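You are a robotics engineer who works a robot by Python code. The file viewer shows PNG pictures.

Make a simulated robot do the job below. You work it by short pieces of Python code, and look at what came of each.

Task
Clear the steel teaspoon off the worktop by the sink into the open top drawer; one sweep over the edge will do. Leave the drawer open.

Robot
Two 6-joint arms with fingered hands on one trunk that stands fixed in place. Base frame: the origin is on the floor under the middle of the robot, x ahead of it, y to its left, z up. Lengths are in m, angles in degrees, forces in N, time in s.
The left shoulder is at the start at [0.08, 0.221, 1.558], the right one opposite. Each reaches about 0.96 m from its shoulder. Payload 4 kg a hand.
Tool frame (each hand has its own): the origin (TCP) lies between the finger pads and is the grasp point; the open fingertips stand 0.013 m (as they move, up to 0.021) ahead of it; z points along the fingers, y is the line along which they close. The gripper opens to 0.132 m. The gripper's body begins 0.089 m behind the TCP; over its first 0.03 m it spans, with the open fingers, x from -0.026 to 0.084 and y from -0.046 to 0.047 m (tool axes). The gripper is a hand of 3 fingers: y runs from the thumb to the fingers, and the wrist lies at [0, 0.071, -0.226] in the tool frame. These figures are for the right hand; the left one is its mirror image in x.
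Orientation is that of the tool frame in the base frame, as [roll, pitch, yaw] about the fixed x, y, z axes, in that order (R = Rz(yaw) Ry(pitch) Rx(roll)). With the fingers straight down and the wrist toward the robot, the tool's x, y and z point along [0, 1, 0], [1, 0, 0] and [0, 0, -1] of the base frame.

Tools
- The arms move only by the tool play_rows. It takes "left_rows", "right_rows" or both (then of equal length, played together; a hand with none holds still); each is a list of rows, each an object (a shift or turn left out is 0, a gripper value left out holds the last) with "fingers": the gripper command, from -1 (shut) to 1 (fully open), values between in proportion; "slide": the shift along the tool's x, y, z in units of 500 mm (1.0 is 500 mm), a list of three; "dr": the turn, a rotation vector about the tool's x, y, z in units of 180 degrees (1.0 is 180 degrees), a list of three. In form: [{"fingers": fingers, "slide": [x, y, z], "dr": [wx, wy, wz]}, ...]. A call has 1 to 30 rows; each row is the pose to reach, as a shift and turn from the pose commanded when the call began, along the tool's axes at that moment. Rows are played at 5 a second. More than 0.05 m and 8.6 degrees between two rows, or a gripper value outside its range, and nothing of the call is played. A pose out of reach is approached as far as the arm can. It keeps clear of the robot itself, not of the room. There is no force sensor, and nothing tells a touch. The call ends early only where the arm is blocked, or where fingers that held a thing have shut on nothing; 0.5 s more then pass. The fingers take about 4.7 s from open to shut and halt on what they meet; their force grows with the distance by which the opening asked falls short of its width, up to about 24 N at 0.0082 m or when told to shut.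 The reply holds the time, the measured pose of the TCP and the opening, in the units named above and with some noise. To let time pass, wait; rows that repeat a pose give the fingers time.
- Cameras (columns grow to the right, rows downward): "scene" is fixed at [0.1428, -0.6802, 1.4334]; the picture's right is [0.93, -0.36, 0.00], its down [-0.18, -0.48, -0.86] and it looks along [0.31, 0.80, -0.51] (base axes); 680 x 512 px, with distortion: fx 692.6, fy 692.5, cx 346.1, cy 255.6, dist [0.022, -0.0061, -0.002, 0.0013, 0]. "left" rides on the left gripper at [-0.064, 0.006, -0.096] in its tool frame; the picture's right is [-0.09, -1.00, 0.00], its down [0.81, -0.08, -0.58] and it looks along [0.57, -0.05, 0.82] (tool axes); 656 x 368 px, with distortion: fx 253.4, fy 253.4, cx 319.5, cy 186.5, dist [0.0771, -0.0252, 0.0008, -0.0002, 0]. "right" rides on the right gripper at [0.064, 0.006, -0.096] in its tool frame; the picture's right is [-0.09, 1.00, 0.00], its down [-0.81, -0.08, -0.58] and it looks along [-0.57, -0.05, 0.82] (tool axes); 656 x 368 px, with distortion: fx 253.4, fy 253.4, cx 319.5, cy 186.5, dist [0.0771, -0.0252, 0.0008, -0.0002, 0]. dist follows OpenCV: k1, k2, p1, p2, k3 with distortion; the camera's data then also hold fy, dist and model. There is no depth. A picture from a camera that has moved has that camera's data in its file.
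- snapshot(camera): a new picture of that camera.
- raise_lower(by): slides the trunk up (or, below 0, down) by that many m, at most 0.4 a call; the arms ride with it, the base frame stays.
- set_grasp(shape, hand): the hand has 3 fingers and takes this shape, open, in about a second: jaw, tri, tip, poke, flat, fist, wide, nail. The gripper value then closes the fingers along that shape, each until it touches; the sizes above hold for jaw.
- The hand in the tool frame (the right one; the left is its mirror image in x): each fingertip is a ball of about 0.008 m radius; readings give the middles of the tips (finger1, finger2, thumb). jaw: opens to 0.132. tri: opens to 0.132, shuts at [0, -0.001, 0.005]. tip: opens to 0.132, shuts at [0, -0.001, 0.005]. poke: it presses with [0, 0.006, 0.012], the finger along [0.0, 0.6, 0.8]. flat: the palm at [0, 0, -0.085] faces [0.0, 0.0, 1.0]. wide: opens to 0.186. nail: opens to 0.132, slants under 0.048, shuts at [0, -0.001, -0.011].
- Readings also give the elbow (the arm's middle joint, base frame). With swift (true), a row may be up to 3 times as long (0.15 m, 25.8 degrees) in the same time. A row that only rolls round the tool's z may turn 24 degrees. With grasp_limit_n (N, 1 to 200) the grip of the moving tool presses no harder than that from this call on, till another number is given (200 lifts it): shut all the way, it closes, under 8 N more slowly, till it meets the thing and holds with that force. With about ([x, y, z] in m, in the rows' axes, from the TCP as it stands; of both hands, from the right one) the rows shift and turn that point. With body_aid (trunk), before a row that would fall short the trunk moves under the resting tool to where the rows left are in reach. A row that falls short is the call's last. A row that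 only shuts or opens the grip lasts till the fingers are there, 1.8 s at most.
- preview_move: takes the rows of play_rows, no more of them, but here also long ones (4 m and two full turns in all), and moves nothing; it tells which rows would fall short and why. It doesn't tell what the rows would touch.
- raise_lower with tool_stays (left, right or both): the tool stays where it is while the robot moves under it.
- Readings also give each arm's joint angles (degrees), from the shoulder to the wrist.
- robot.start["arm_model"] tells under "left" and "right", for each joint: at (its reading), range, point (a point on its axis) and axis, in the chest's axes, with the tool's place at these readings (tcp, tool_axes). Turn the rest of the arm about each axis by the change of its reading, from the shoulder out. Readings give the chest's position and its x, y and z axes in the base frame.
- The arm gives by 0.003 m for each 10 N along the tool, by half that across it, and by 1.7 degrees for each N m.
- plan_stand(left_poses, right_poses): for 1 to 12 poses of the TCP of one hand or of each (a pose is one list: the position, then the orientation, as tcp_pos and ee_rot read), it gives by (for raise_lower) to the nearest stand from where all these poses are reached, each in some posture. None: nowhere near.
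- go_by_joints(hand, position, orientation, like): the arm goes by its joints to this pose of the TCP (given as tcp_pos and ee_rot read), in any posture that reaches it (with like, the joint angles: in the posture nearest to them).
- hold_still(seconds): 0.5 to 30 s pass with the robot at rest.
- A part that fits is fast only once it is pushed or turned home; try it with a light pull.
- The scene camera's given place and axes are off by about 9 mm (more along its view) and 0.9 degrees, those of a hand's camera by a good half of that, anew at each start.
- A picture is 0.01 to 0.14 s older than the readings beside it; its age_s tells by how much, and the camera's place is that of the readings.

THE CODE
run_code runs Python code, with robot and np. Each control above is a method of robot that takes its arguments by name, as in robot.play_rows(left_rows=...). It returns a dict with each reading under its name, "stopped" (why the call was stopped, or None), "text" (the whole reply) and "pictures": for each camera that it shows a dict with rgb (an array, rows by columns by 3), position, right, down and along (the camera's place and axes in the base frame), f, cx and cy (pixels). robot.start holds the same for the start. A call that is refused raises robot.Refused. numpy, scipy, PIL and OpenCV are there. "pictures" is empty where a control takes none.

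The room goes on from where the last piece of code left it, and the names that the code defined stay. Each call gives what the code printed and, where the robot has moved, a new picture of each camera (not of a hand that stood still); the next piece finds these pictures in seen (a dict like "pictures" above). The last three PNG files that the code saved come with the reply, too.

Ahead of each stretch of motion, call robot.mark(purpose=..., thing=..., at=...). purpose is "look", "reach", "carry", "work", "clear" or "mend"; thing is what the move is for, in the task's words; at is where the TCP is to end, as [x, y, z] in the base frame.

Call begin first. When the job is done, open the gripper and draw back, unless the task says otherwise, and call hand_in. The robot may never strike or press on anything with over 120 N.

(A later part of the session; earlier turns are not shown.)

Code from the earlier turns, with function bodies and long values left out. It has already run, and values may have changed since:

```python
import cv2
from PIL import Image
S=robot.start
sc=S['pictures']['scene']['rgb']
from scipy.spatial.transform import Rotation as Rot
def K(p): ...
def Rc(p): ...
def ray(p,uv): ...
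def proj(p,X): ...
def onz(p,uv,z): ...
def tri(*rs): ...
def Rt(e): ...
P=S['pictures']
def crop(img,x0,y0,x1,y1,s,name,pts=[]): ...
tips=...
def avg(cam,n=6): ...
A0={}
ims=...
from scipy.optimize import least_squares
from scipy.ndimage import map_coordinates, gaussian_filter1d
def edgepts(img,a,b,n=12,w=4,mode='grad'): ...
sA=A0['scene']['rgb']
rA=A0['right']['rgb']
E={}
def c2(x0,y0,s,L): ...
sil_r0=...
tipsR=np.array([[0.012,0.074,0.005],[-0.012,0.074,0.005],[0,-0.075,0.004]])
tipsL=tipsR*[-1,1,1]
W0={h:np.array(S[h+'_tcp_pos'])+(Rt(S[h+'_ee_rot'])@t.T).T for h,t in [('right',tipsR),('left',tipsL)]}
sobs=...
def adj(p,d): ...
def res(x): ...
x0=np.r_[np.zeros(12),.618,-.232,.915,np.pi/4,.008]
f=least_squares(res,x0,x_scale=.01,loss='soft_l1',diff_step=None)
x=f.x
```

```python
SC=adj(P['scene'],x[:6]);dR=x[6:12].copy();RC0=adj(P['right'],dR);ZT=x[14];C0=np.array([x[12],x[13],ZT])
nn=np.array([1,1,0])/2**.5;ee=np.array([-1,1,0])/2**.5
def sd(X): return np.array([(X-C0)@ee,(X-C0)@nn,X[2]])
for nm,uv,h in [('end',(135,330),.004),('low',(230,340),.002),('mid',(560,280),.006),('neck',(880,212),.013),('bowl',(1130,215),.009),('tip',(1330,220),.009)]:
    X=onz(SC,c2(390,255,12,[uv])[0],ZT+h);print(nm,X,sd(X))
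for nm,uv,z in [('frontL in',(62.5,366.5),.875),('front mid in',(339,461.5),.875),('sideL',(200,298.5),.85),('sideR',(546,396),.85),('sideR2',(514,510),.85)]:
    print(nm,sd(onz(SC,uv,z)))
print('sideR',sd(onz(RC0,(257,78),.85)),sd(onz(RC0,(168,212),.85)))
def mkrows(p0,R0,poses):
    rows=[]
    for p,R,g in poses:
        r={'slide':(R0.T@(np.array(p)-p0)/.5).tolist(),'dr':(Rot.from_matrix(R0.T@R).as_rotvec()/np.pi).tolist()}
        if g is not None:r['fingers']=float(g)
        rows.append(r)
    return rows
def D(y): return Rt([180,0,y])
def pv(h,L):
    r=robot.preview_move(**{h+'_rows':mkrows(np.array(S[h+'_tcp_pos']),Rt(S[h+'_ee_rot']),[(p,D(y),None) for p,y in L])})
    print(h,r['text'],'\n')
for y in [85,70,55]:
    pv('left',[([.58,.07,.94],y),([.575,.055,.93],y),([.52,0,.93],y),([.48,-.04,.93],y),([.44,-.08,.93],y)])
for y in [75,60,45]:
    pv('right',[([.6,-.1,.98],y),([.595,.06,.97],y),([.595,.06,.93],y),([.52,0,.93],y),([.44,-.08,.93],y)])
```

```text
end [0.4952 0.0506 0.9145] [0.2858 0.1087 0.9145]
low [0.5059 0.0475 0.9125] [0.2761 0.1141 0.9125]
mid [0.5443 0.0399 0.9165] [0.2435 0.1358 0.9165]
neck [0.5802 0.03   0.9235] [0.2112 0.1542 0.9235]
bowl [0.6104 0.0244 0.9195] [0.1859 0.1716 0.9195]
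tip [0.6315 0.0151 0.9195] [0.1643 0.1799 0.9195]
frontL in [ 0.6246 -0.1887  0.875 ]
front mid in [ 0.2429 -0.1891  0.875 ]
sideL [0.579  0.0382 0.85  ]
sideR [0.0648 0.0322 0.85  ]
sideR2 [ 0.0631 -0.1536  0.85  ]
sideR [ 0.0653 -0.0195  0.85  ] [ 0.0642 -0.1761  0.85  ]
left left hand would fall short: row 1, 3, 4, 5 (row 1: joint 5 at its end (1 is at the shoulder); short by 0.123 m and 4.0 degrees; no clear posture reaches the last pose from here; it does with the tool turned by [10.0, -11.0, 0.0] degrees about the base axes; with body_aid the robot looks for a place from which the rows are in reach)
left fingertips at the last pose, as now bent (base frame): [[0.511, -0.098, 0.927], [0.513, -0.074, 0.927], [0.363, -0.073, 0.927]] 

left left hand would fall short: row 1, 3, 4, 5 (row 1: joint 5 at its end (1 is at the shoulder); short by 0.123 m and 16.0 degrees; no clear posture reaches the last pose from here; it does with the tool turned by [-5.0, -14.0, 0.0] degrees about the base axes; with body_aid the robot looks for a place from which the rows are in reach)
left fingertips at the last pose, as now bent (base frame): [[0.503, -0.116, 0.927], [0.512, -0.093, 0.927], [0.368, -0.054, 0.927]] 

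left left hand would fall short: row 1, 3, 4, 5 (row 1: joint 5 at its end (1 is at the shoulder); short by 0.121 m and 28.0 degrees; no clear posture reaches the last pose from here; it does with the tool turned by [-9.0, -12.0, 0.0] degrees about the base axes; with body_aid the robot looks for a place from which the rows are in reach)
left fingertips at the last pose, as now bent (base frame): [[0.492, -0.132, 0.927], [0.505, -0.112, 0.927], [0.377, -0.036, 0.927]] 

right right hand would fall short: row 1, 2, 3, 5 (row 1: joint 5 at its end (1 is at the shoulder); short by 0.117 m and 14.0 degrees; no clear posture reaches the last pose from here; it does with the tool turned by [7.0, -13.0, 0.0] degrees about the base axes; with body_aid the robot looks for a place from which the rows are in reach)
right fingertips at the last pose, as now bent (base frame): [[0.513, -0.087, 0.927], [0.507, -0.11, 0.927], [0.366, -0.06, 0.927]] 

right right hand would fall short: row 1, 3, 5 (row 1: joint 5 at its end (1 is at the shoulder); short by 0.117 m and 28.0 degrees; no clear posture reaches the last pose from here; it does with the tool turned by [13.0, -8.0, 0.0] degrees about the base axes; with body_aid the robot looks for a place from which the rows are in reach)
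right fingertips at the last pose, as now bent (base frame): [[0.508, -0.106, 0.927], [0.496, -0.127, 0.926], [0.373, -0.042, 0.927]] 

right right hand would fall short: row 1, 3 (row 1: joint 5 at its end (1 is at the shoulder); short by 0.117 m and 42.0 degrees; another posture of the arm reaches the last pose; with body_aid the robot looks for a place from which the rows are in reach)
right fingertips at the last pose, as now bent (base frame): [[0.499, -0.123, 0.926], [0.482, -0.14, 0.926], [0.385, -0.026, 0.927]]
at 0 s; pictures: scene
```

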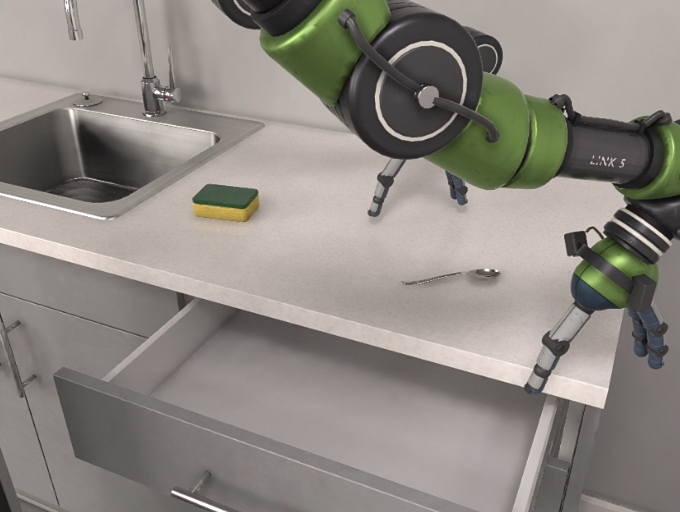

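```python
AM=S['arm_model'];CP=np.array(S['chest position']);CA=np.array(S['chest axes']).T
def fk(h,q,dz=0,pts=False):
    m=AM[h];R=np.eye(3);t=np.zeros(3);J=[]
    for i in range(7):
        a=np.array(m['axis'][i]);p=np.array(m['point'][i])
        J.append(CP+[0,0,dz]+CA@(R@p+t))
        if np.linalg.norm(a)<.1:continue
        Ri=Rot.from_rotvec(a/np.linalg.norm(a)*np.radians(q[i]-m['at'][i])).as_matrix()
        t=t+R@(p-Ri@p);R=R@Ri
    pos=CP+[0,0,dz]+CA@(R@np.array(m['tcp'])+t);RR=CA@R@np.array(m['tool_axes']).T
    return (pos,RR,J) if pts else (pos,RR)
OFF={h:np.array(S[h+'_tcp_pos'])-fk(h,AM[h]['at'])[0] for h in AM}
print(OFF,fk('left',AM['left']['at']))
def ik(h,p,R,q0=None,dz=0):
    q0=np.array(AM[h]['at'] if q0 is None else q0,float)
    def r(q):
        a,b=fk(h,q,dz);return np.r_[(a+OFF[h]-p)*1000,Rot.from_matrix(R.T@b).as_rotvec()*300,q[2]]
    return least_squares(r,q0).x
np.set_printoptions(precision=3,linewidth=160)
for h,ys in [('left',[110,100,90,80,70,55]),('right',[90,75,60,45])]:
    for y in ys:
        print(h,y)
        q=None
        for p in [[.59,.13 if h=='left' else -.1,.94 if h=='left' else .96],[.58,.06,.93],[.52,0,.93],[.48,-.04,.93],[.445,-.075,.93]]:
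            q=ik(h,np.array(p),D(y),q);print('   ',p,q.round(1),fk(h,q,pts=True)[2][5])
```

```text
{'left': array([ 0.0033, -0.0004, -0.0028]), 'right': array([ 0.0032, -0.0005, -0.0028])} (array([0.597 , 0.2206, 0.9447]), array([[ 0.0001,  1.    ,  0.0024],
       [ 1.    , -0.0001,  0.0001],
       [ 0.0001,  0.0024, -1.    ]]))
left 110
    [0.59, 0.13, 0.94] [  -6.6   35.8   -0.    42.1   18.3 -113.7   28.6] [0.653 0.155 1.168]
    [0.58, 0.06, 0.93] [ -13.6   37.7   -0.    37.    22.  -108.3   34.2] [0.643 0.085 1.158]
    [0.52, 0, 0.93] [ -21.3   27.4   -0.    54.6   27.2 -111.8   44.8] [0.583 0.025 1.158]
    [0.48, -0.04, 0.93] [ -27.    23.3   -0.    61.2   30.3 -111.2   51.4] [ 0.543 -0.015  1.158]
    [0.445, -0.075, 0.93] [ -32.3   20.7   -0.    65.    32.7 -109.6   56.9] [ 0.508 -0.05   1.158]
left 100
    [0.59, 0.13, 0.94] [  -7.7   37.2   -0.    39.7   12.5 -115.    19.1] [0.656 0.143 1.168]
    [0.58, 0.06, 0.93] [ -14.6   39.8    0.    33.1   16.5 -109.5   25. ] [0.646 0.073 1.158]
    [0.52, 0, 0.93] [ -22.3   29.1   -0.    51.9   22.2 -114.6   35.5] [0.586 0.013 1.158]
    [0.48, -0.04, 0.93] [ -28.    24.9    0.    58.6   25.8 -114.6   42.3] [ 0.546 -0.027  1.158]
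    [0.445, -0.075, 0.93] [ -33.3   22.5    0.    62.4   28.7 -113.4   48.1] [ 0.511 -0.062  1.158]
left 90
    [0.59, 0.13, 0.94] [  -8.9   38.1   -0.    38.1    6.3 -115.7    9.6] [0.657 0.13  1.168]
    [0.58, 0.06, 0.93] [ -15.8   41.6    0.    29.7   10.7 -110.    15.9] [0.647 0.06  1.158]
    [0.52, 0, 0.93] [ -23.5   30.4   -0.    49.7   16.6 -116.7   26. ] [0.587 0.    1.158]
    [0.48, -0.04, 0.93] [ -29.1   26.3    0.    56.4   20.6 -117.4   32.9] [ 0.547 -0.04   1.158]
    [0.445, -0.075, 0.93] [ -34.3   24.     0.    60.    23.9 -116.6   38.9] [ 0.512 -0.075  1.158]
left 80
    [0.59, 0.13, 0.94] [ -10.1   38.4    0.    37.5    0.1 -115.9    0.1] [0.656 0.118 1.168]
    [0.58, 0.06, 0.93] [ -16.9   42.8   -0.    27.5    4.7 -110.     7. ] [0.646 0.048 1.158]
    [0.52, 0, 0.93] [ -24.7   31.4   -0.    48.    10.6 -118.1   16.4] [ 0.586 -0.012  1.158]
    [0.48, -0.04, 0.93] [ -30.3   27.4   -0.    54.6   14.8 -119.4   23.2] [ 0.546 -0.052  1.158]
    [0.445, -0.075, 0.93] [ -35.5   25.2   -0.    58.1   18.5 -119.2   29.3] [ 0.511 -0.087  1.158]
left 70
    [0.59, 0.13, 0.94] [ -11.3   38.1   -0.    38.    -6.2 -115.7   -9.4] [0.653 0.106 1.168]
    [0.58, 0.06, 0.93] [ -18.1   43.1    0.    27.    -1.3 -110.    -1.9] [0.643 0.036 1.158]
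    [0.52, 0, 0.93] [ -25.9   31.9    0.    47.1    4.3 -118.8    6.6] [ 0.583 -0.024  1.158]
    [0.48, -0.04, 0.93] [ -31.6   28.2    0.    53.4    8.6 -120.7   13.3] [ 0.543 -0.064  1.158]
    [0.445, -0.075, 0.93] [ -36.7   26.2   -0.    56.6   12.5 -121.    19.5] [ 0.508 -0.099  1.158]
left 55
    [0.59, 0.13, 0.94] [ -13.    36.6   -0.    40.8  -15.3 -114.5  -23.6] [0.645 0.09  1.168]
    [0.58, 0.06, 0.93] [ -19.9   41.7   -0.    29.5  -10.3 -110.   -15.2] [0.635 0.02  1.158]
    [0.52, 0, 0.93] [ -27.8   31.9   -0.    47.2   -5.3 -118.8   -8.1] [ 0.575 -0.04   1.158]
    [0.48, -0.04, 0.93] [ -33.5   28.6    0.    52.8   -1.1 -121.3   -1.7] [ 0.535 -0.08   1.158]
    [0.445, -0.075, 0.93] [ -38.7   26.9   -0.    55.5    2.8 -122.3    4.3] [ 0.5   -0.115  1.158]
right 90
    [0.59, -0.1, 0.96] [ -11.9   37.8    0.    42.     8.7 -119.    13.4] [ 0.658 -0.1    1.188]
    [0.58, 0.06, 0.93] [-26.4  51.7  -0.   12.1  16.8 -97.7  23.5] [0.624 0.05  1.171]
    [0.52, 0, 0.93] [-23.6  66.1  -0.  -25.2  15.2 -78.9  15.5] [0.588 0.    1.158]
    [0.48, -0.04, 0.93] [-21.2  71.5  -0.  -42.2  14.5 -67.9  11. ] [ 0.548 -0.04   1.158]
    [0.445, -0.075, 0.93] [-18.7  74.   -0.  -53.2  13.8 -60.    7.5] [ 0.513 -0.075  1.158]
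right 75
    [0.59, -0.1, 0.96] [ -10.2   36.2    0.    44.9   17.9 -117.2   28.2] [ 0.655 -0.118  1.188]
    [0.58, 0.06, 0.93] [-25.   51.3  -0.   12.1  24.5 -93.8  34.9] [0.629 0.035 1.167]
    [0.52, 0, 0.93] [ -21.9   28.4    0.    53.    24.8 -113.2   40.2] [ 0.585 -0.018  1.158]
    [0.48, -0.04, 0.93] [ -19.3   18.2    0.    68.7   24.6 -119.3   40.2] [ 0.545 -0.058  1.158]
    [0.445, -0.075, 0.93] [ -16.6   10.7   -0.    79.2   23.7 -123.    38.7] [ 0.51  -0.093  1.158]
right 60
    [0.59, -0.1, 0.96] [  -8.6   33.7   -0.    49.3   26.  -113.9   42.7] [ 0.648 -0.135  1.188]
    [0.58, 0.06, 0.93] [-23.8  50.8  -0.   12.1  31.2 -88.7  45.8] [0.631 0.022 1.162]
    [0.52, 0, 0.93] [ -20.5   25.7    0.    57.4   31.5 -108.3   53.8] [ 0.578 -0.035  1.158]
    [0.48, -0.04, 0.93] [ -17.7   16.1    0.    71.8   31.3 -113.8   53.9] [ 0.538 -0.075  1.158]
    [0.445, -0.075, 0.93] [ -14.7    8.8    0.    81.6   30.7 -117.5   52.5] [ 0.503 -0.11   1.158]
right 45
    [0.59, -0.1, 0.96] [  -7.3   30.6    0.    54.5   32.6 -109.    56.5] [ 0.637 -0.15   1.188]
    [0.58, 0.06, 0.93] [-23.   43.8  -0.   25.6  36.6 -87.5  60.3] [0.627 0.01  1.158]
    [0.52, 0, 0.93] [ -19.4   22.5    0.    62.3   36.3 -102.    66.7] [ 0.567 -0.05   1.158]
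    [0.48, -0.04, 0.93] [ -16.4   13.5   -0.    75.4   36.2 -107.    66.6] [ 0.527 -0.09   1.158]
    [0.445, -0.075, 0.93] [ -13.2    6.5    0.    84.5   35.7 -110.6   65.2] [ 0.492 -0.125  1.158]
at 0 s; pictures: none, as the robot has not moved
```

```python
def W(s,d,z): return np.r_[(C0+s*ee+d*nn)[:2],z]
p0=np.array(S['left_tcp_pos']);R0=Rt(S['left_ee_rot'])
pA=np.array([.600,.100,.941]);yA=226
N=20
def prof(N,ramp=3):
    v=np.minimum(1,np.minimum(np.arange(1,N+1),np.arange(N,0,-1))/(ramp+.5));return np.cumsum(v)/v.sum()
G=2*.048/.132-1
app=[]
for i,t in enumerate(prof(N)):
    p=p0+(pA-p0)*t+np.array([0.004,0,0.005])*np.sin(np.pi*t)**2
    app.append((p,D(90+(yA-90)*t),1+(G-1)*min(1,(i+1)/17)))
sw=[(np.array([.591,.065,.932]),D(225),None),(W(.218,.15,.932),D(223),None),(W(.22,.1,.932),D(220),None),(W(.225,.05,.932),D(217),None),(W(.235,-.02,.932),D(214),None)]
q=None
for p,R,g in app+sw:
    q=ik('left',p,R,q);J=fk('left',q,pts=True)[2];print(p,sd(p)[:2],q.round(1),J[3],J[5])
print(robot.preview_move(left_rows=mkrows(p0,R0,app+sw))['text'])
```

```text
[0.6   0.218 0.942] [0.33  0.302] [   0.1   38.9   -0.    36.9    1.5 -115.8    2.3] [0.345 0.221 1.291] [0.668 0.221 1.17 ]
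[0.6   0.214 0.942] [0.327 0.299] [   0.2   38.8    0.    37.1    4.6 -115.7    7. ] [0.345 0.222 1.29 ] [0.667 0.223 1.17 ]
[0.601 0.208 0.942] [0.323 0.295] [   0.4   38.4    0.    37.9    9.2 -115.3   13.9] [0.343 0.223 1.288] [0.666 0.225 1.171]
[0.601 0.201 0.943] [0.318 0.29 ] [   0.7   37.6   -0.    39.5   14.3 -114.6   22.1] [0.339 0.224 1.285] [0.664 0.227 1.171]
[0.602 0.195 0.944] [0.312 0.286] [   0.9   36.5    0.    41.6   19.3 -113.4   30.2] [0.333 0.224 1.28 ] [0.66  0.229 1.172]
[0.602 0.188 0.944] [0.307 0.281] [   1.    35.1   -0.    44.1   23.9 -111.7   38.2] [0.327 0.225 1.274] [0.656 0.23  1.173]
[0.603 0.181 0.945] [0.302 0.277] [   1.    33.6   -0.    47.    28.  -109.5   46.1] [0.319 0.225 1.267] [0.65  0.231 1.174]
[0.604 0.174 0.946] [0.296 0.273] [   1.    31.9   -0.    50.    31.6 -106.8   53.9] [0.31  0.225 1.26 ] [0.643 0.23  1.174]
[0.604 0.167 0.946] [0.291 0.268] [   0.8   30.1   -0.    53.1   34.7 -103.5   61.5] [0.301 0.224 1.253] [0.636 0.229 1.175]
[0.604 0.16  0.946] [0.286 0.263] [  0.6  28.2   0.   56.2  37.  -99.8  68.8] [0.291 0.223 1.246] [0.627 0.226 1.175]
[0.604 0.153 0.946] [0.281 0.258] [  0.2  26.3  -0.   59.3  38.7 -95.7  76.1] [0.28  0.221 1.239] [0.618 0.222 1.175]
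[0.604 0.146 0.946] [0.277 0.253] [ -0.4  24.3  -0.   62.2  39.7 -91.2  83.2] [0.269 0.219 1.233] [0.608 0.217 1.174]
[0.603 0.139 0.945] [0.272 0.248] [ -1.1  22.4  -0.   65.   40.  -86.4  90.3] [0.258 0.217 1.227] [0.598 0.21  1.173]
[0.602 0.133 0.944] [0.268 0.242] [ -2.   20.6  -0.   67.7  39.6 -81.4  97.5] [0.247 0.215 1.221] [0.588 0.203 1.173]
[0.602 0.126 0.943] [0.264 0.237] [ -3.1  18.8  -0.   70.   38.4 -76.3 105. ] [0.237 0.212 1.216] [0.578 0.194 1.172]
[0.601 0.119 0.942] [0.259 0.232] [ -4.4  17.3   0.   72.1  36.3 -71.3 112.8] [0.227 0.209 1.212] [0.568 0.183 1.171]
[0.6   0.112 0.942] [0.255 0.226] [ -5.8  15.9   0.   73.9  33.3 -66.3 121.2] [0.219 0.206 1.209] [0.559 0.172 1.17 ]
[0.6   0.106 0.941] [0.251 0.222] [ -7.2  15.    0.   75.2  29.9 -62.4 129. ] [0.213 0.204 1.206] [0.552 0.161 1.17 ]
[0.6   0.102 0.941] [0.248 0.219] [ -8.2  14.4  -0.   75.9  27.2 -59.9 134.6] [0.209 0.202 1.205] [0.548 0.153 1.169]
[0.6   0.1   0.941] [0.247 0.218] [ -8.7  14.2   0.   76.3  25.7 -58.8 137.5] [0.207 0.201 1.205] [0.546 0.149 1.169]
[0.591 0.065 0.932] [0.228 0.187] [-13.   14.1   0.   74.9  24.3 -56.1 140.3] [0.205 0.192 1.204] [0.538 0.115 1.16 ]
[0.572 0.032 0.932] [0.218 0.15 ] [-17.2  12.8  -0.   76.7  22.7 -55.6 143. ] [0.195 0.185 1.201] [0.521 0.084 1.16 ]
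[ 0.536 -0.002  0.932] [0.22 0.1 ] [-22.5   9.3  -0.   81.3  21.1 -55.8 146. ] [0.17  0.183 1.195] [0.487 0.052 1.16 ]
[ 0.497 -0.034  0.932] [0.225 0.05 ] [-28.1   6.1  -0.   85.4  19.2 -55.7 149.3] [0.148 0.184 1.19 ] [0.451 0.023 1.16 ]
[ 0.44  -0.076  0.932] [ 0.235 -0.02 ] [-36.9   2.4   0.   89.8  15.  -54.7 156.3] [0.123 0.189 1.186] [ 0.397 -0.017  1.16 ]
every row is in reach
left fingertips at the last pose, as now bent (base frame): [[0.407, -0.008, 0.928], [0.387, -0.021, 0.928], [0.48, -0.138, 0.93]]
at 0 s; pictures: scene
```

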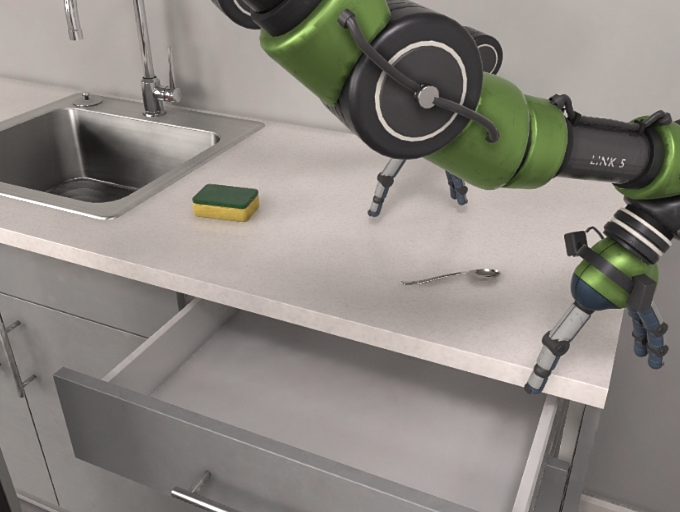

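```python
robot.mark(purpose="reach",thing="steel teaspoon",at=pA.tolist())
r1=robot.play_rows(left_rows=mkrows(p0,R0,app))
print(r1['text'])
```

```text
t: 5.2
left_tcp_pos: [0.5983, 0.0994, 0.9425]
left_ee_rot: [-179.8, -0.2, -134.3]
left_grip_width: 0.0469
left_shape: jaw
left_fingertips: [[-0.0117, 0.0321, 0.0058], [0.0121, 0.0322, 0.0061], [0.0002, -0.0334, 0.0037]]
left_joint angles: [-8.6, 13.8, 0.0, 76.9, 26.2, -58.9, 137.0]
left_elbow: [0.208, 0.2013, 1.2025]
right_tcp_pos: [0.5998, -0.222, 0.9421]
right_ee_rot: [-179.9, 0.1, 90.0]
right_grip_width: 0.1319
right_shape: jaw
right_fingertips: [[0.012, 0.0738, 0.005], [-0.0123, 0.0743, 0.0048], [-0.0007, -0.0752, 0.0041]]
right_joint angles: [0.0, 38.9, 0.0, 36.9, 0.0, -115.8, 0.0]
right_elbow: [0.3468, -0.2203, 1.2911]
left joints allow a turn about the tool's z of: [320.0, -20.0]
trunk travel left (down, up): [-0.811, 0.029]
chest position: [0.0051, 0.0004, 1.5583]
chest axes: [[1.0, 0.0, -0.0031], [0.0, 1.0, 0.0002], [0.0031, -0.0002, 1.0]]
at 5 s; pictures: scene, left
```

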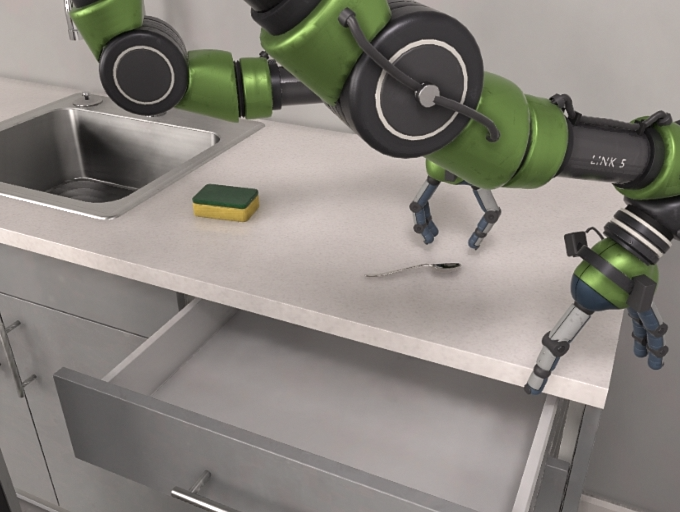

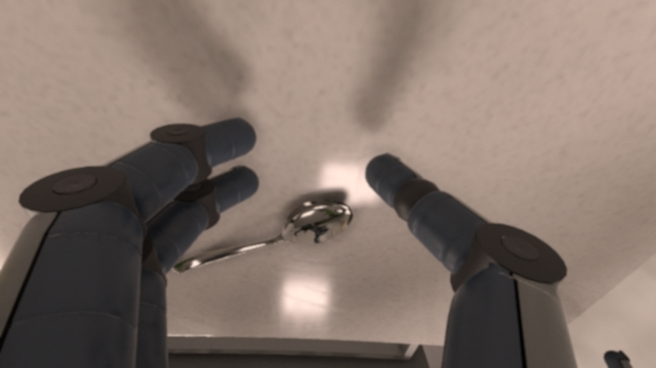

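```python
np.set_printoptions(precision=4)
first=dict(seen)
A1={}
for c in ['scene','left']:
    A1[c],ims=avg(c,5)
print('change',np.abs(A1['scene']['rgb'][250:290,355:475].astype(float)-first['scene']['rgb'][250:290,355:475]).max())
p1=np.array(r1['left_tcp_pos']);R1=Rt(r1['left_ee_rot'])
W1=p1+(R1@np.array(r1['left_fingertips']).T).T;print(W1)
print(A1['left']['position'],first['left']['position'],p1+R1@[-.064,.006,-.096])
crop(A1['scene']['rgb'],355,205,505,295,10,'a.png',[proj(SC,X) for X in W1])
crop(A1['left']['rgb'],150,100,430,300,5,'b.png')
crop(A1['left']['rgb'],150,230,656,368,3,'c.png')
```

```text
change 4.0
[[0.5835 0.1302 0.9365]
 [0.5668 0.1132 0.9363]
 [0.6221 0.0759 0.9389]]
[0.6362 0.1498 1.0374] [0.6362 0.1498 1.0374] [0.6387 0.1499 1.0383]
at 5 s; pictures: a.png, b.png, c.png
```

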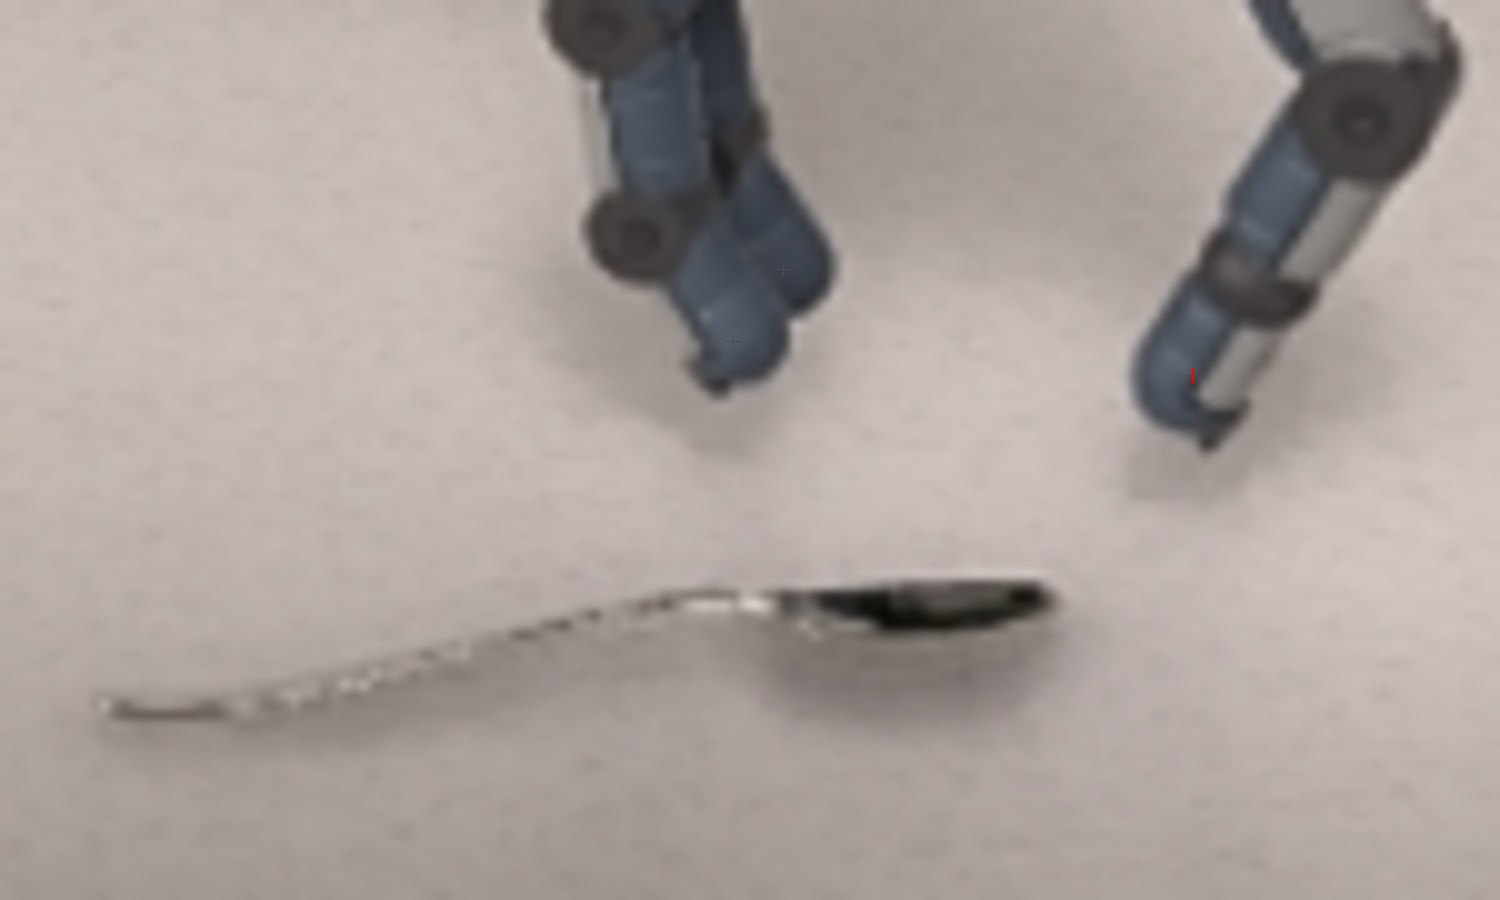

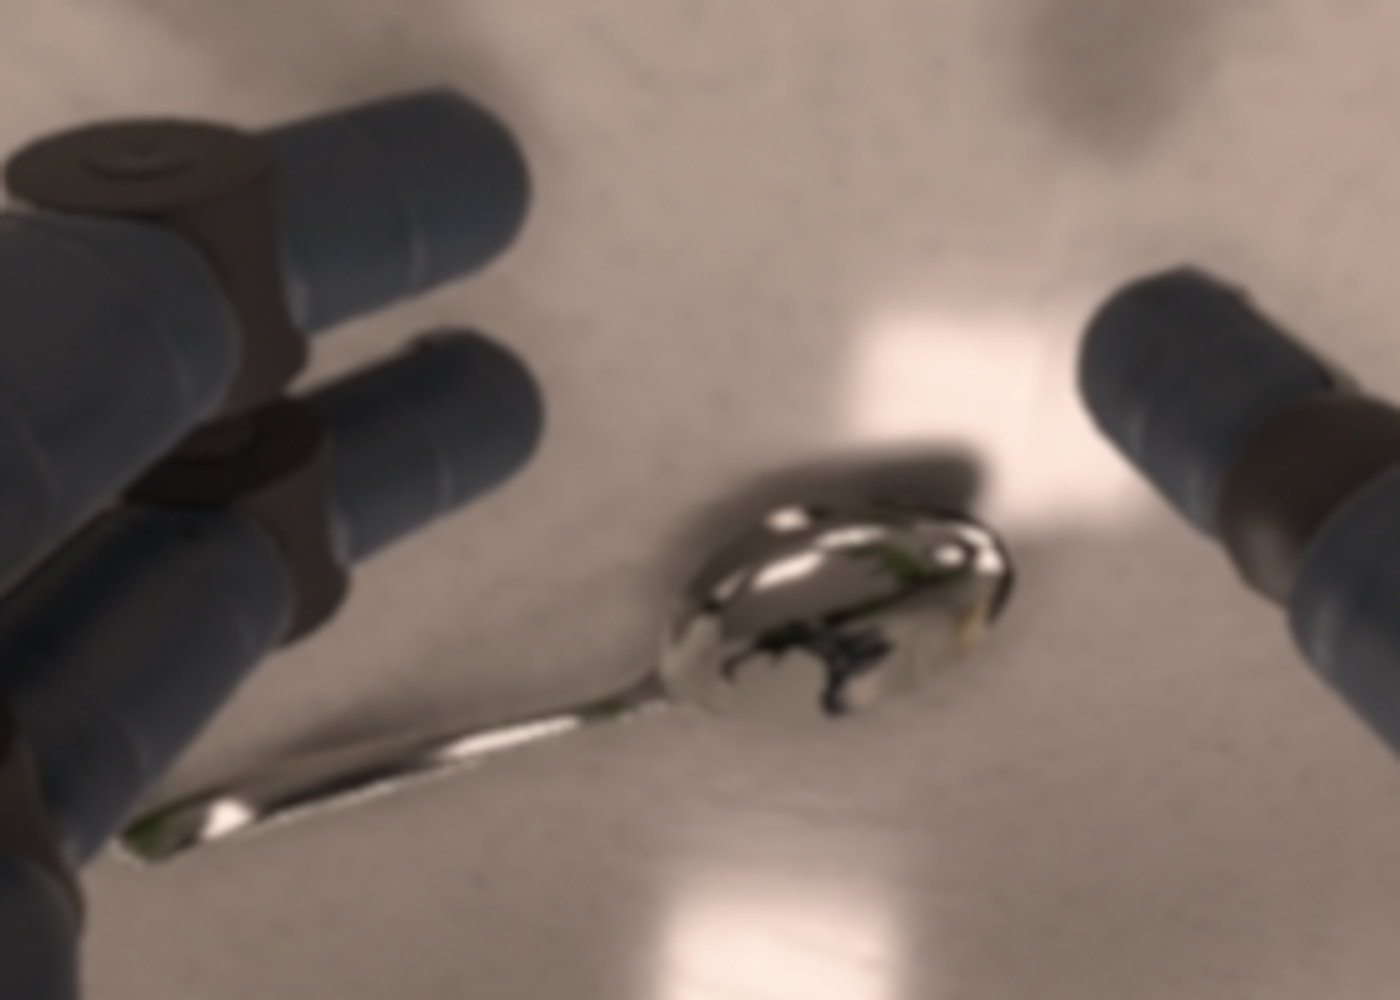

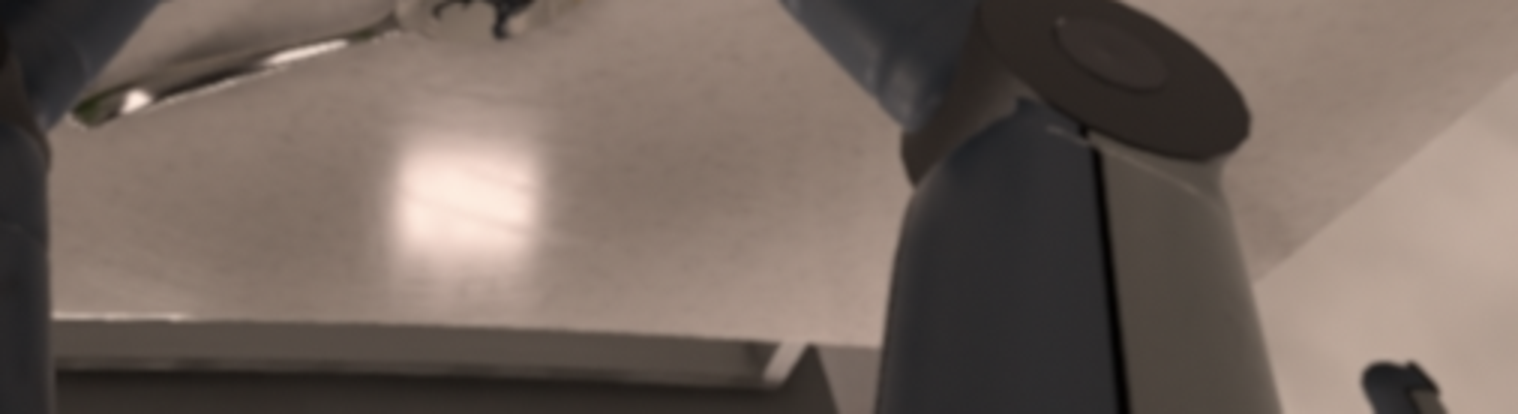

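```python
lA=A1['left']['rgb']
E2={'l_front':edgepts(lA,(220,336.3),(385,342.5),8,w=3),'l_side':edgepts(lA,(575,319),(645,262),6,w=4)}
sil_l0=[c2(50,95,8,[(798,285),(780,205),(725,143),(650,105)]),c2(50,95,8,[(918,660),(895,592),(835,540),(750,513)]),c2(400,140,8,[(441,330),(460,262),(520,203),(600,171)])]
sil_l1=[c2(150,100,5,[(495,115),(530,185),(505,245),(450,278)]),c2(150,100,5,[(505,345),(544,410),(522,465),(480,495)]),c2(150,100,5,[(1130,287),(1092,320),(1078,370),(1097,422)])]
sobs2=sobs+list(zip(W1,c2(355,205,10,[(783,267),(736,335),(1187,378)])))
sp={'end':(c2(355,205,10,[(98,706)])[0],c2(150,100,5,[(118,850)])[0]),
    'junction':(c2(355,205,10,[(770,603)])[0],c2(150,100,5,[(662,686)])[0]),
    'tip':(c2(355,205,10,[(1058,598)])[0],c2(150,100,5,[(1008,555)])[0])}
L0=P['left'];L1=A1['left']
def res2(x):
    o=list(res(x[:17]))
    s=adj(P['scene'],x[:6]);cx,cy,z,a=x[12:16]
    l0=adj(L0,x[17:23]);l1=adj(L1,x[17:23]);l1['position']=l1['position']+x[23:26]
    o+=list(x[17:20]/[.003,.003,.005])+list(x[20:23]/np.radians(.35))+list(x[23:26]/.0015)
    for X,uv in sobs2[6:]:o+=list((proj(s,X)-uv)/.5)
    for cam,Ws,sil in [(l0,W0['left'],sil_l0),(l1,W1,sil_l1)]:
        for X,L in zip(Ws,sil):
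            for uv in L:
                oo,d=ray(cam,uv);o.append((np.linalg.norm(np.cross(X-oo,d))-x[16])/.0007)
    n=np.array([np.cos(a),np.sin(a),0]);e=np.array([-n[1],n[0],0])
    for k,v in E2.items():
        for u in v:o.append((onz(l1,u,z)-[cx,cy,z])@(n if 'front' in k else e)/.002)
    for k,(u,v) in sp.items():
        (o1,d1),(o2,d2)=ray(s,u),ray(l1,v);c=np.cross(d1,d2);o.append((o1-o2)@c/np.linalg.norm(c)/.0015)
    return np.array(o)
f2=least_squares(res2,np.r_[x,np.zeros(9)],x_scale=.01,loss='soft_l1');x2=f2.x
print(x2,f2.cost)
SC2=adj(P['scene'],x2[:6]);LC1=adj(L1,x2[17:23]);LC1['position']=LC1['position']+x2[23:26]
SP={}
for k,(u,v) in sp.items():
    X,e_=tri(ray(SC2,u),ray(LC1,v));SP[k]=X;print(k,X,sd(X),e_)
ax=SP['tip']-SP['end'];ax[2]=0;print('len',np.linalg.norm(ax),np.degrees(np.arctan2(ax[1],ax[0])));ax/=np.linalg.norm(ax);nrm=np.array([-ax[1],ax[0],0])
for uv in [(180,708),(280,695),(360,675),(450,652),(540,625),(650,603),(720,601)]:
    o,d=ray(SC2,c2(355,205,10,[uv])[0]);X=o+d*((SP['end']-o)@nrm)/(d@nrm);print(round((X-SP['end'])@ax,4),X[2]-x2[14])
print('far rim',tri(ray(SC2,c2(355,205,10,[(935,583)])[0]),ray(LC1,c2(150,100,5,[(800,512)])[0])))
print('near rim',tri(ray(SC2,c2(355,205,10,[(905,634)])[0]),ray(LC1,c2(150,100,5,[(862,708)])[0])))
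print(sd(p1),[sd(w) for w in W1])
```

```text
[-0.0022  0.0003 -0.0012  0.0017 -0.0066  0.      0.0027 -0.0005  0.0039 -0.0009  0.0019 -0.0144  0.6205 -0.2284  0.9106  0.7828  0.0082  0.003   0.0041
  0.0041  0.0028  0.0028  0.0076  0.0028 -0.0013 -0.0008] 12.916571878428242
end [0.455  0.0858 0.914 ] [0.3392 0.1052 0.914 ] [np.float64(9.548643868744178e-06), np.float64(9.548643868845385e-06)]
junction [0.5476 0.0648 0.9233] [0.2589 0.1558 0.9233] [np.float64(0.0016121390371763337), np.float64(0.0016121390371764432)]
tip [0.5901 0.0536 0.9206] [0.2208 0.1779 0.9206] [np.float64(0.0006023357542436753), np.float64(0.0006023357542439589)]
len 0.1389169343923322 -13.408671552074518
0.0117 0.0020616235319039777
0.026 0.0030497309097288205
0.0375 0.0054456652389659466
0.0503 0.008223591750475157
0.0631 0.01166590722006211
0.0788 0.014041438927106409
0.0889 0.013558226597819023
far rim (array([0.5762, 0.0707, 0.9172]), [np.float64(0.0025840195933897565), np.float64(0.0025840195933897387)])
near rim (array([0.5624, 0.0474, 0.9241]), [np.float64(0.0008351358456637523), np.float64(0.0008351358456637219)])
[0.2474 0.2161 0.9425] [array([0.2797, 0.2274, 0.9365]), array([0.2795, 0.2036, 0.9363]), array([0.214 , 0.2163, 0.9389])]
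at 5 s; pictures: none, as the robot has not moved
```

```python
crop(A1['scene']['rgb'],408,220,448,256,28,'a.png',[proj(SC2,X) for X in W1])
crop(A1['scene']['rgb'],458,224,498,260,28,'b.png',[proj(SC2,X) for X in W1])
for nm,uv,cuv,Wc in [('finger2',(720,395),(736,337),W1[1]),('thumb',(1208,450),(1187,378),W1[2])]:
    o,d=ray(SC2,c2(355,205,10,[uv])[0])
    for dx in [0,.003,.005]:
        X=o+d*((Wc+dx*R1[:,0]-o)@R1[:,0])/(d@R1[:,0]);print(nm,dx,R1.T@(X-Wc),X[2]-x2[14])
print(robot.snapshot(camera='left').keys())
print('fk',fk('left',r1['left_joint angles'])[0]+OFF['left'],Rot.from_matrix(fk('left',r1['left_joint angles'])[1]).as_euler('xyz',degrees=True))
```

```text
finger2 0 [0.     0.0016 0.0095] 0.016226703864367087
finger2 0.003 [0.003  0.0007 0.0078] 0.01797933511598393
finger2 0.005 [0.005  0.0001 0.0066] 0.019147755950395084
thumb 0 [-0.     -0.0033  0.0118] 0.016540207382147787
thumb 0.003 [ 0.003  -0.0039  0.0101] 0.018268056484178397
thumb 0.005 [ 0.005  -0.0043  0.0089] 0.019419955885532136
dict_keys(['stopped', 'text', 'taken', 'pictures'])
fk [0.5985 0.0998 0.9419] [-179.6356    0.0146 -134.3374]
at 5 s; pictures: a.png, b.png
```

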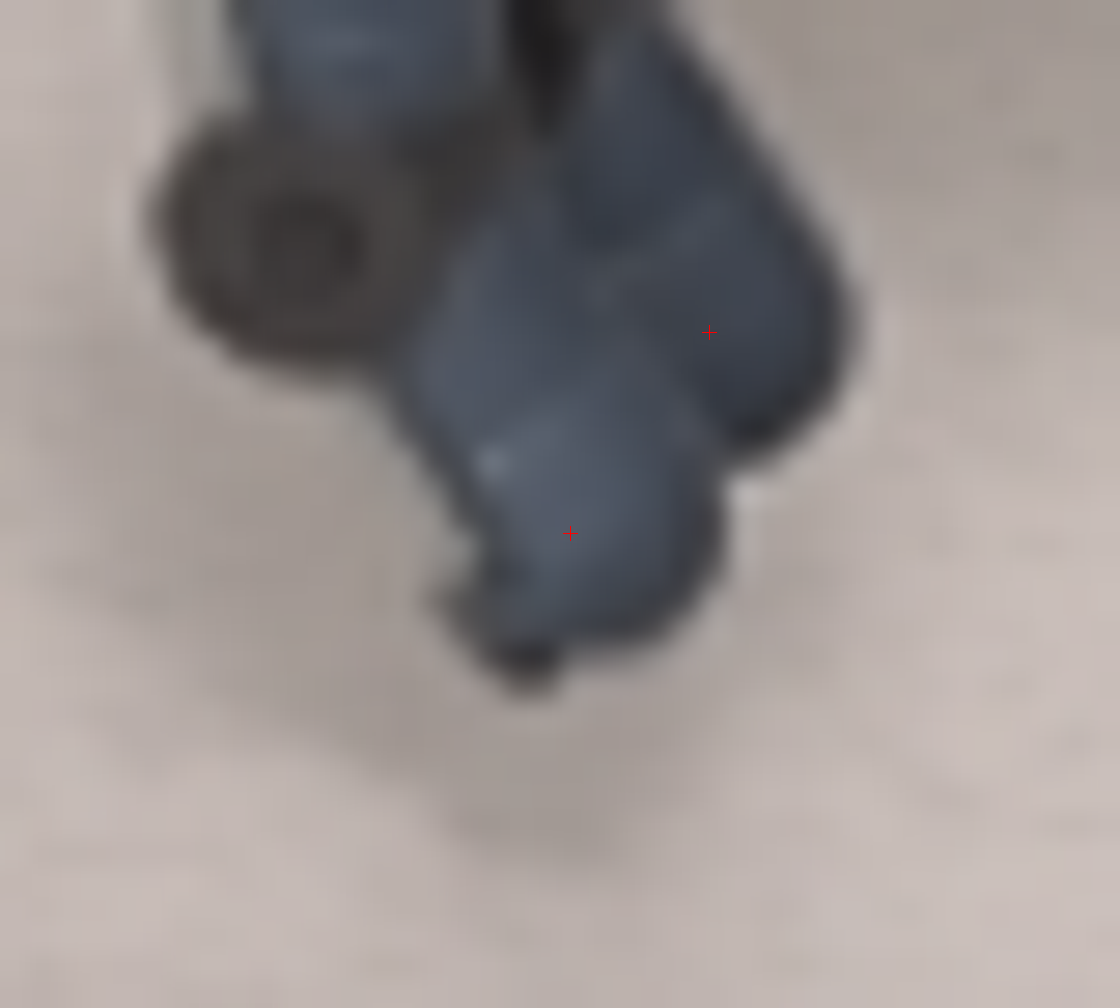

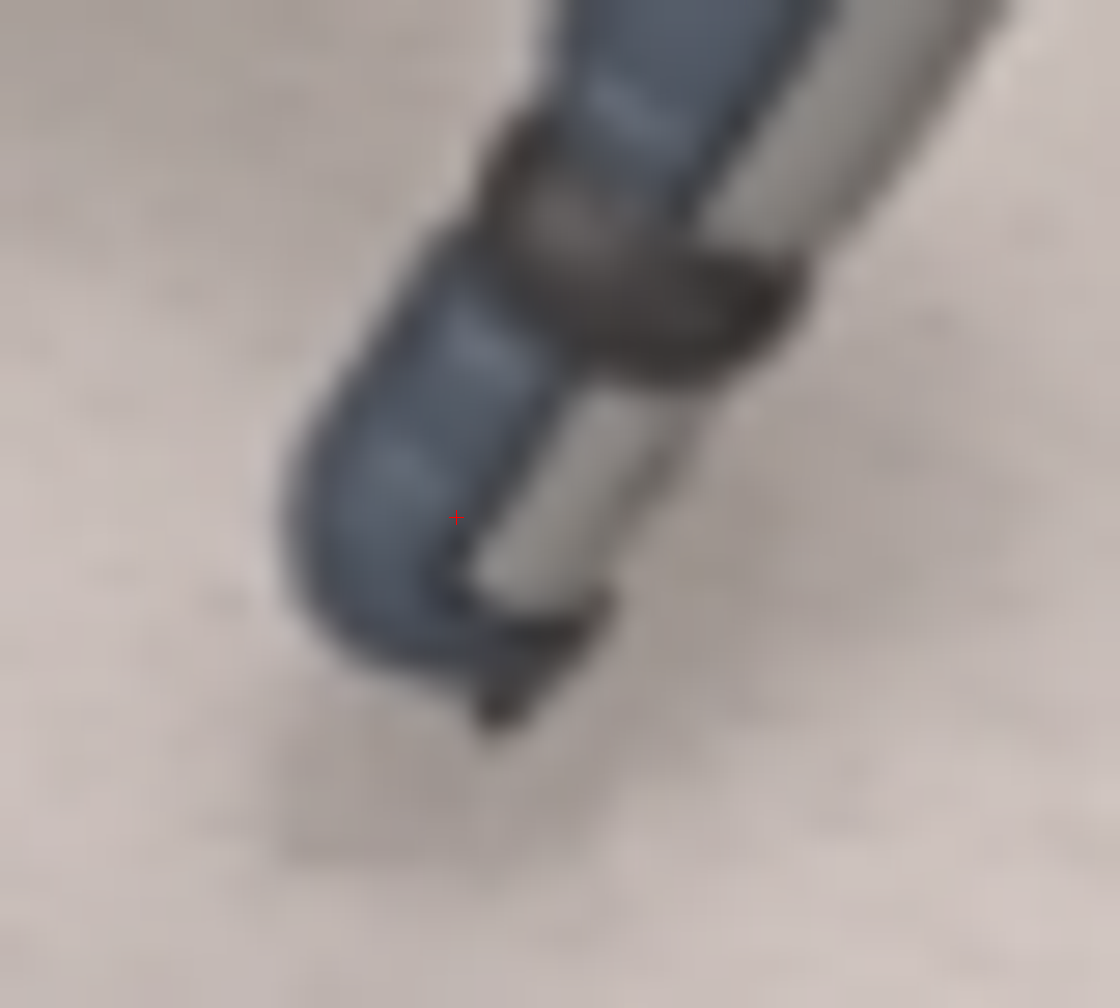

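```python
pB=W(.273,.203,.9268);RB=R1@Rot.from_rotvec([np.radians(-.7),0,0]).as_matrix()
print((RB@np.array(r1['left_fingertips']).T).T+pB)
from scipy.spatial.transform import Slerp
sl=Slerp([0,1],Rot.from_matrix([R1,RB]))
ps=[(p1+(pB-p1)*t,sl(t).as_matrix(),None) for t in [.18,.48,.76,.93,1]]
robot.mark(purpose="reach",thing="steel teaspoon",at=pB.tolist())
r2=robot.play_rows(left_rows=mkrows(p1,R1,ps))
print(r2['text'])
p2=np.array(r2['left_tcp_pos']);R2=Rt(r2['left_ee_rot']);W2=p2+(R2@np.array(r2['left_fingertips']).T).T;print([sd(w) for w in W2])
A2={c:avg(c,3)[0] for c in ['scene','left']}
crop(A2['scene']['rgb'],355,205,505,295,10,'a.png',[proj(SC2,X) for X in W2])
crop(A2['left']['rgb'],150,100,430,300,5,'b.png')
```

```text
[[0.5561 0.139  0.9212]
 [0.5394 0.1221 0.921 ]
 [0.5947 0.0848 0.9228]]
t: 6.5
left_tcp_pos: [0.5711, 0.11, 0.9284]
left_ee_rot: [179.5, 0.0, -134.0]
left_grip_width: 0.0469
left_shape: jaw
left_fingertips: [[-0.0117, 0.0321, 0.0058], [0.0121, 0.0322, 0.0061], [0.0002, -0.0334, 0.0037]]
left_joint angles: [-8.1, 9.8, 0.0, 79.8, 26.0, -58.4, 136.6]
left_elbow: [0.1767, 0.2091, 1.1946]
right_tcp_pos: [0.6001, -0.222, 0.9418]
right_ee_rot: [-179.9, 0.1, 90.0]
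right_grip_width: 0.1319
right_shape: jaw
right_fingertips: [[0.012, 0.0738, 0.005], [-0.0123, 0.0743, 0.0048], [-0.0007, -0.0752, 0.0041]]
right_joint angles: [0.0, 39.0, 0.0, 36.8, 0.0, -115.7, 0.0]
right_elbow: [0.3468, -0.2203, 1.2911]
left joints allow a turn about the tool's z of: [320.0, -20.0]
trunk travel left (down, up): [-0.811, 0.029]
chest position: [0.0049, 0.0005, 1.5583]
chest axes: [[1.0, 0.0, -0.003], [0.0, 1.0, 0.0001], [0.003, -0.0001, 1.0]]
[array([0.3065, 0.2155, 0.9229]), array([0.3062, 0.1917, 0.9226]), array([0.2408, 0.2047, 0.9244])]
at 6 s; pictures: scene, left, a.png, b.png
```

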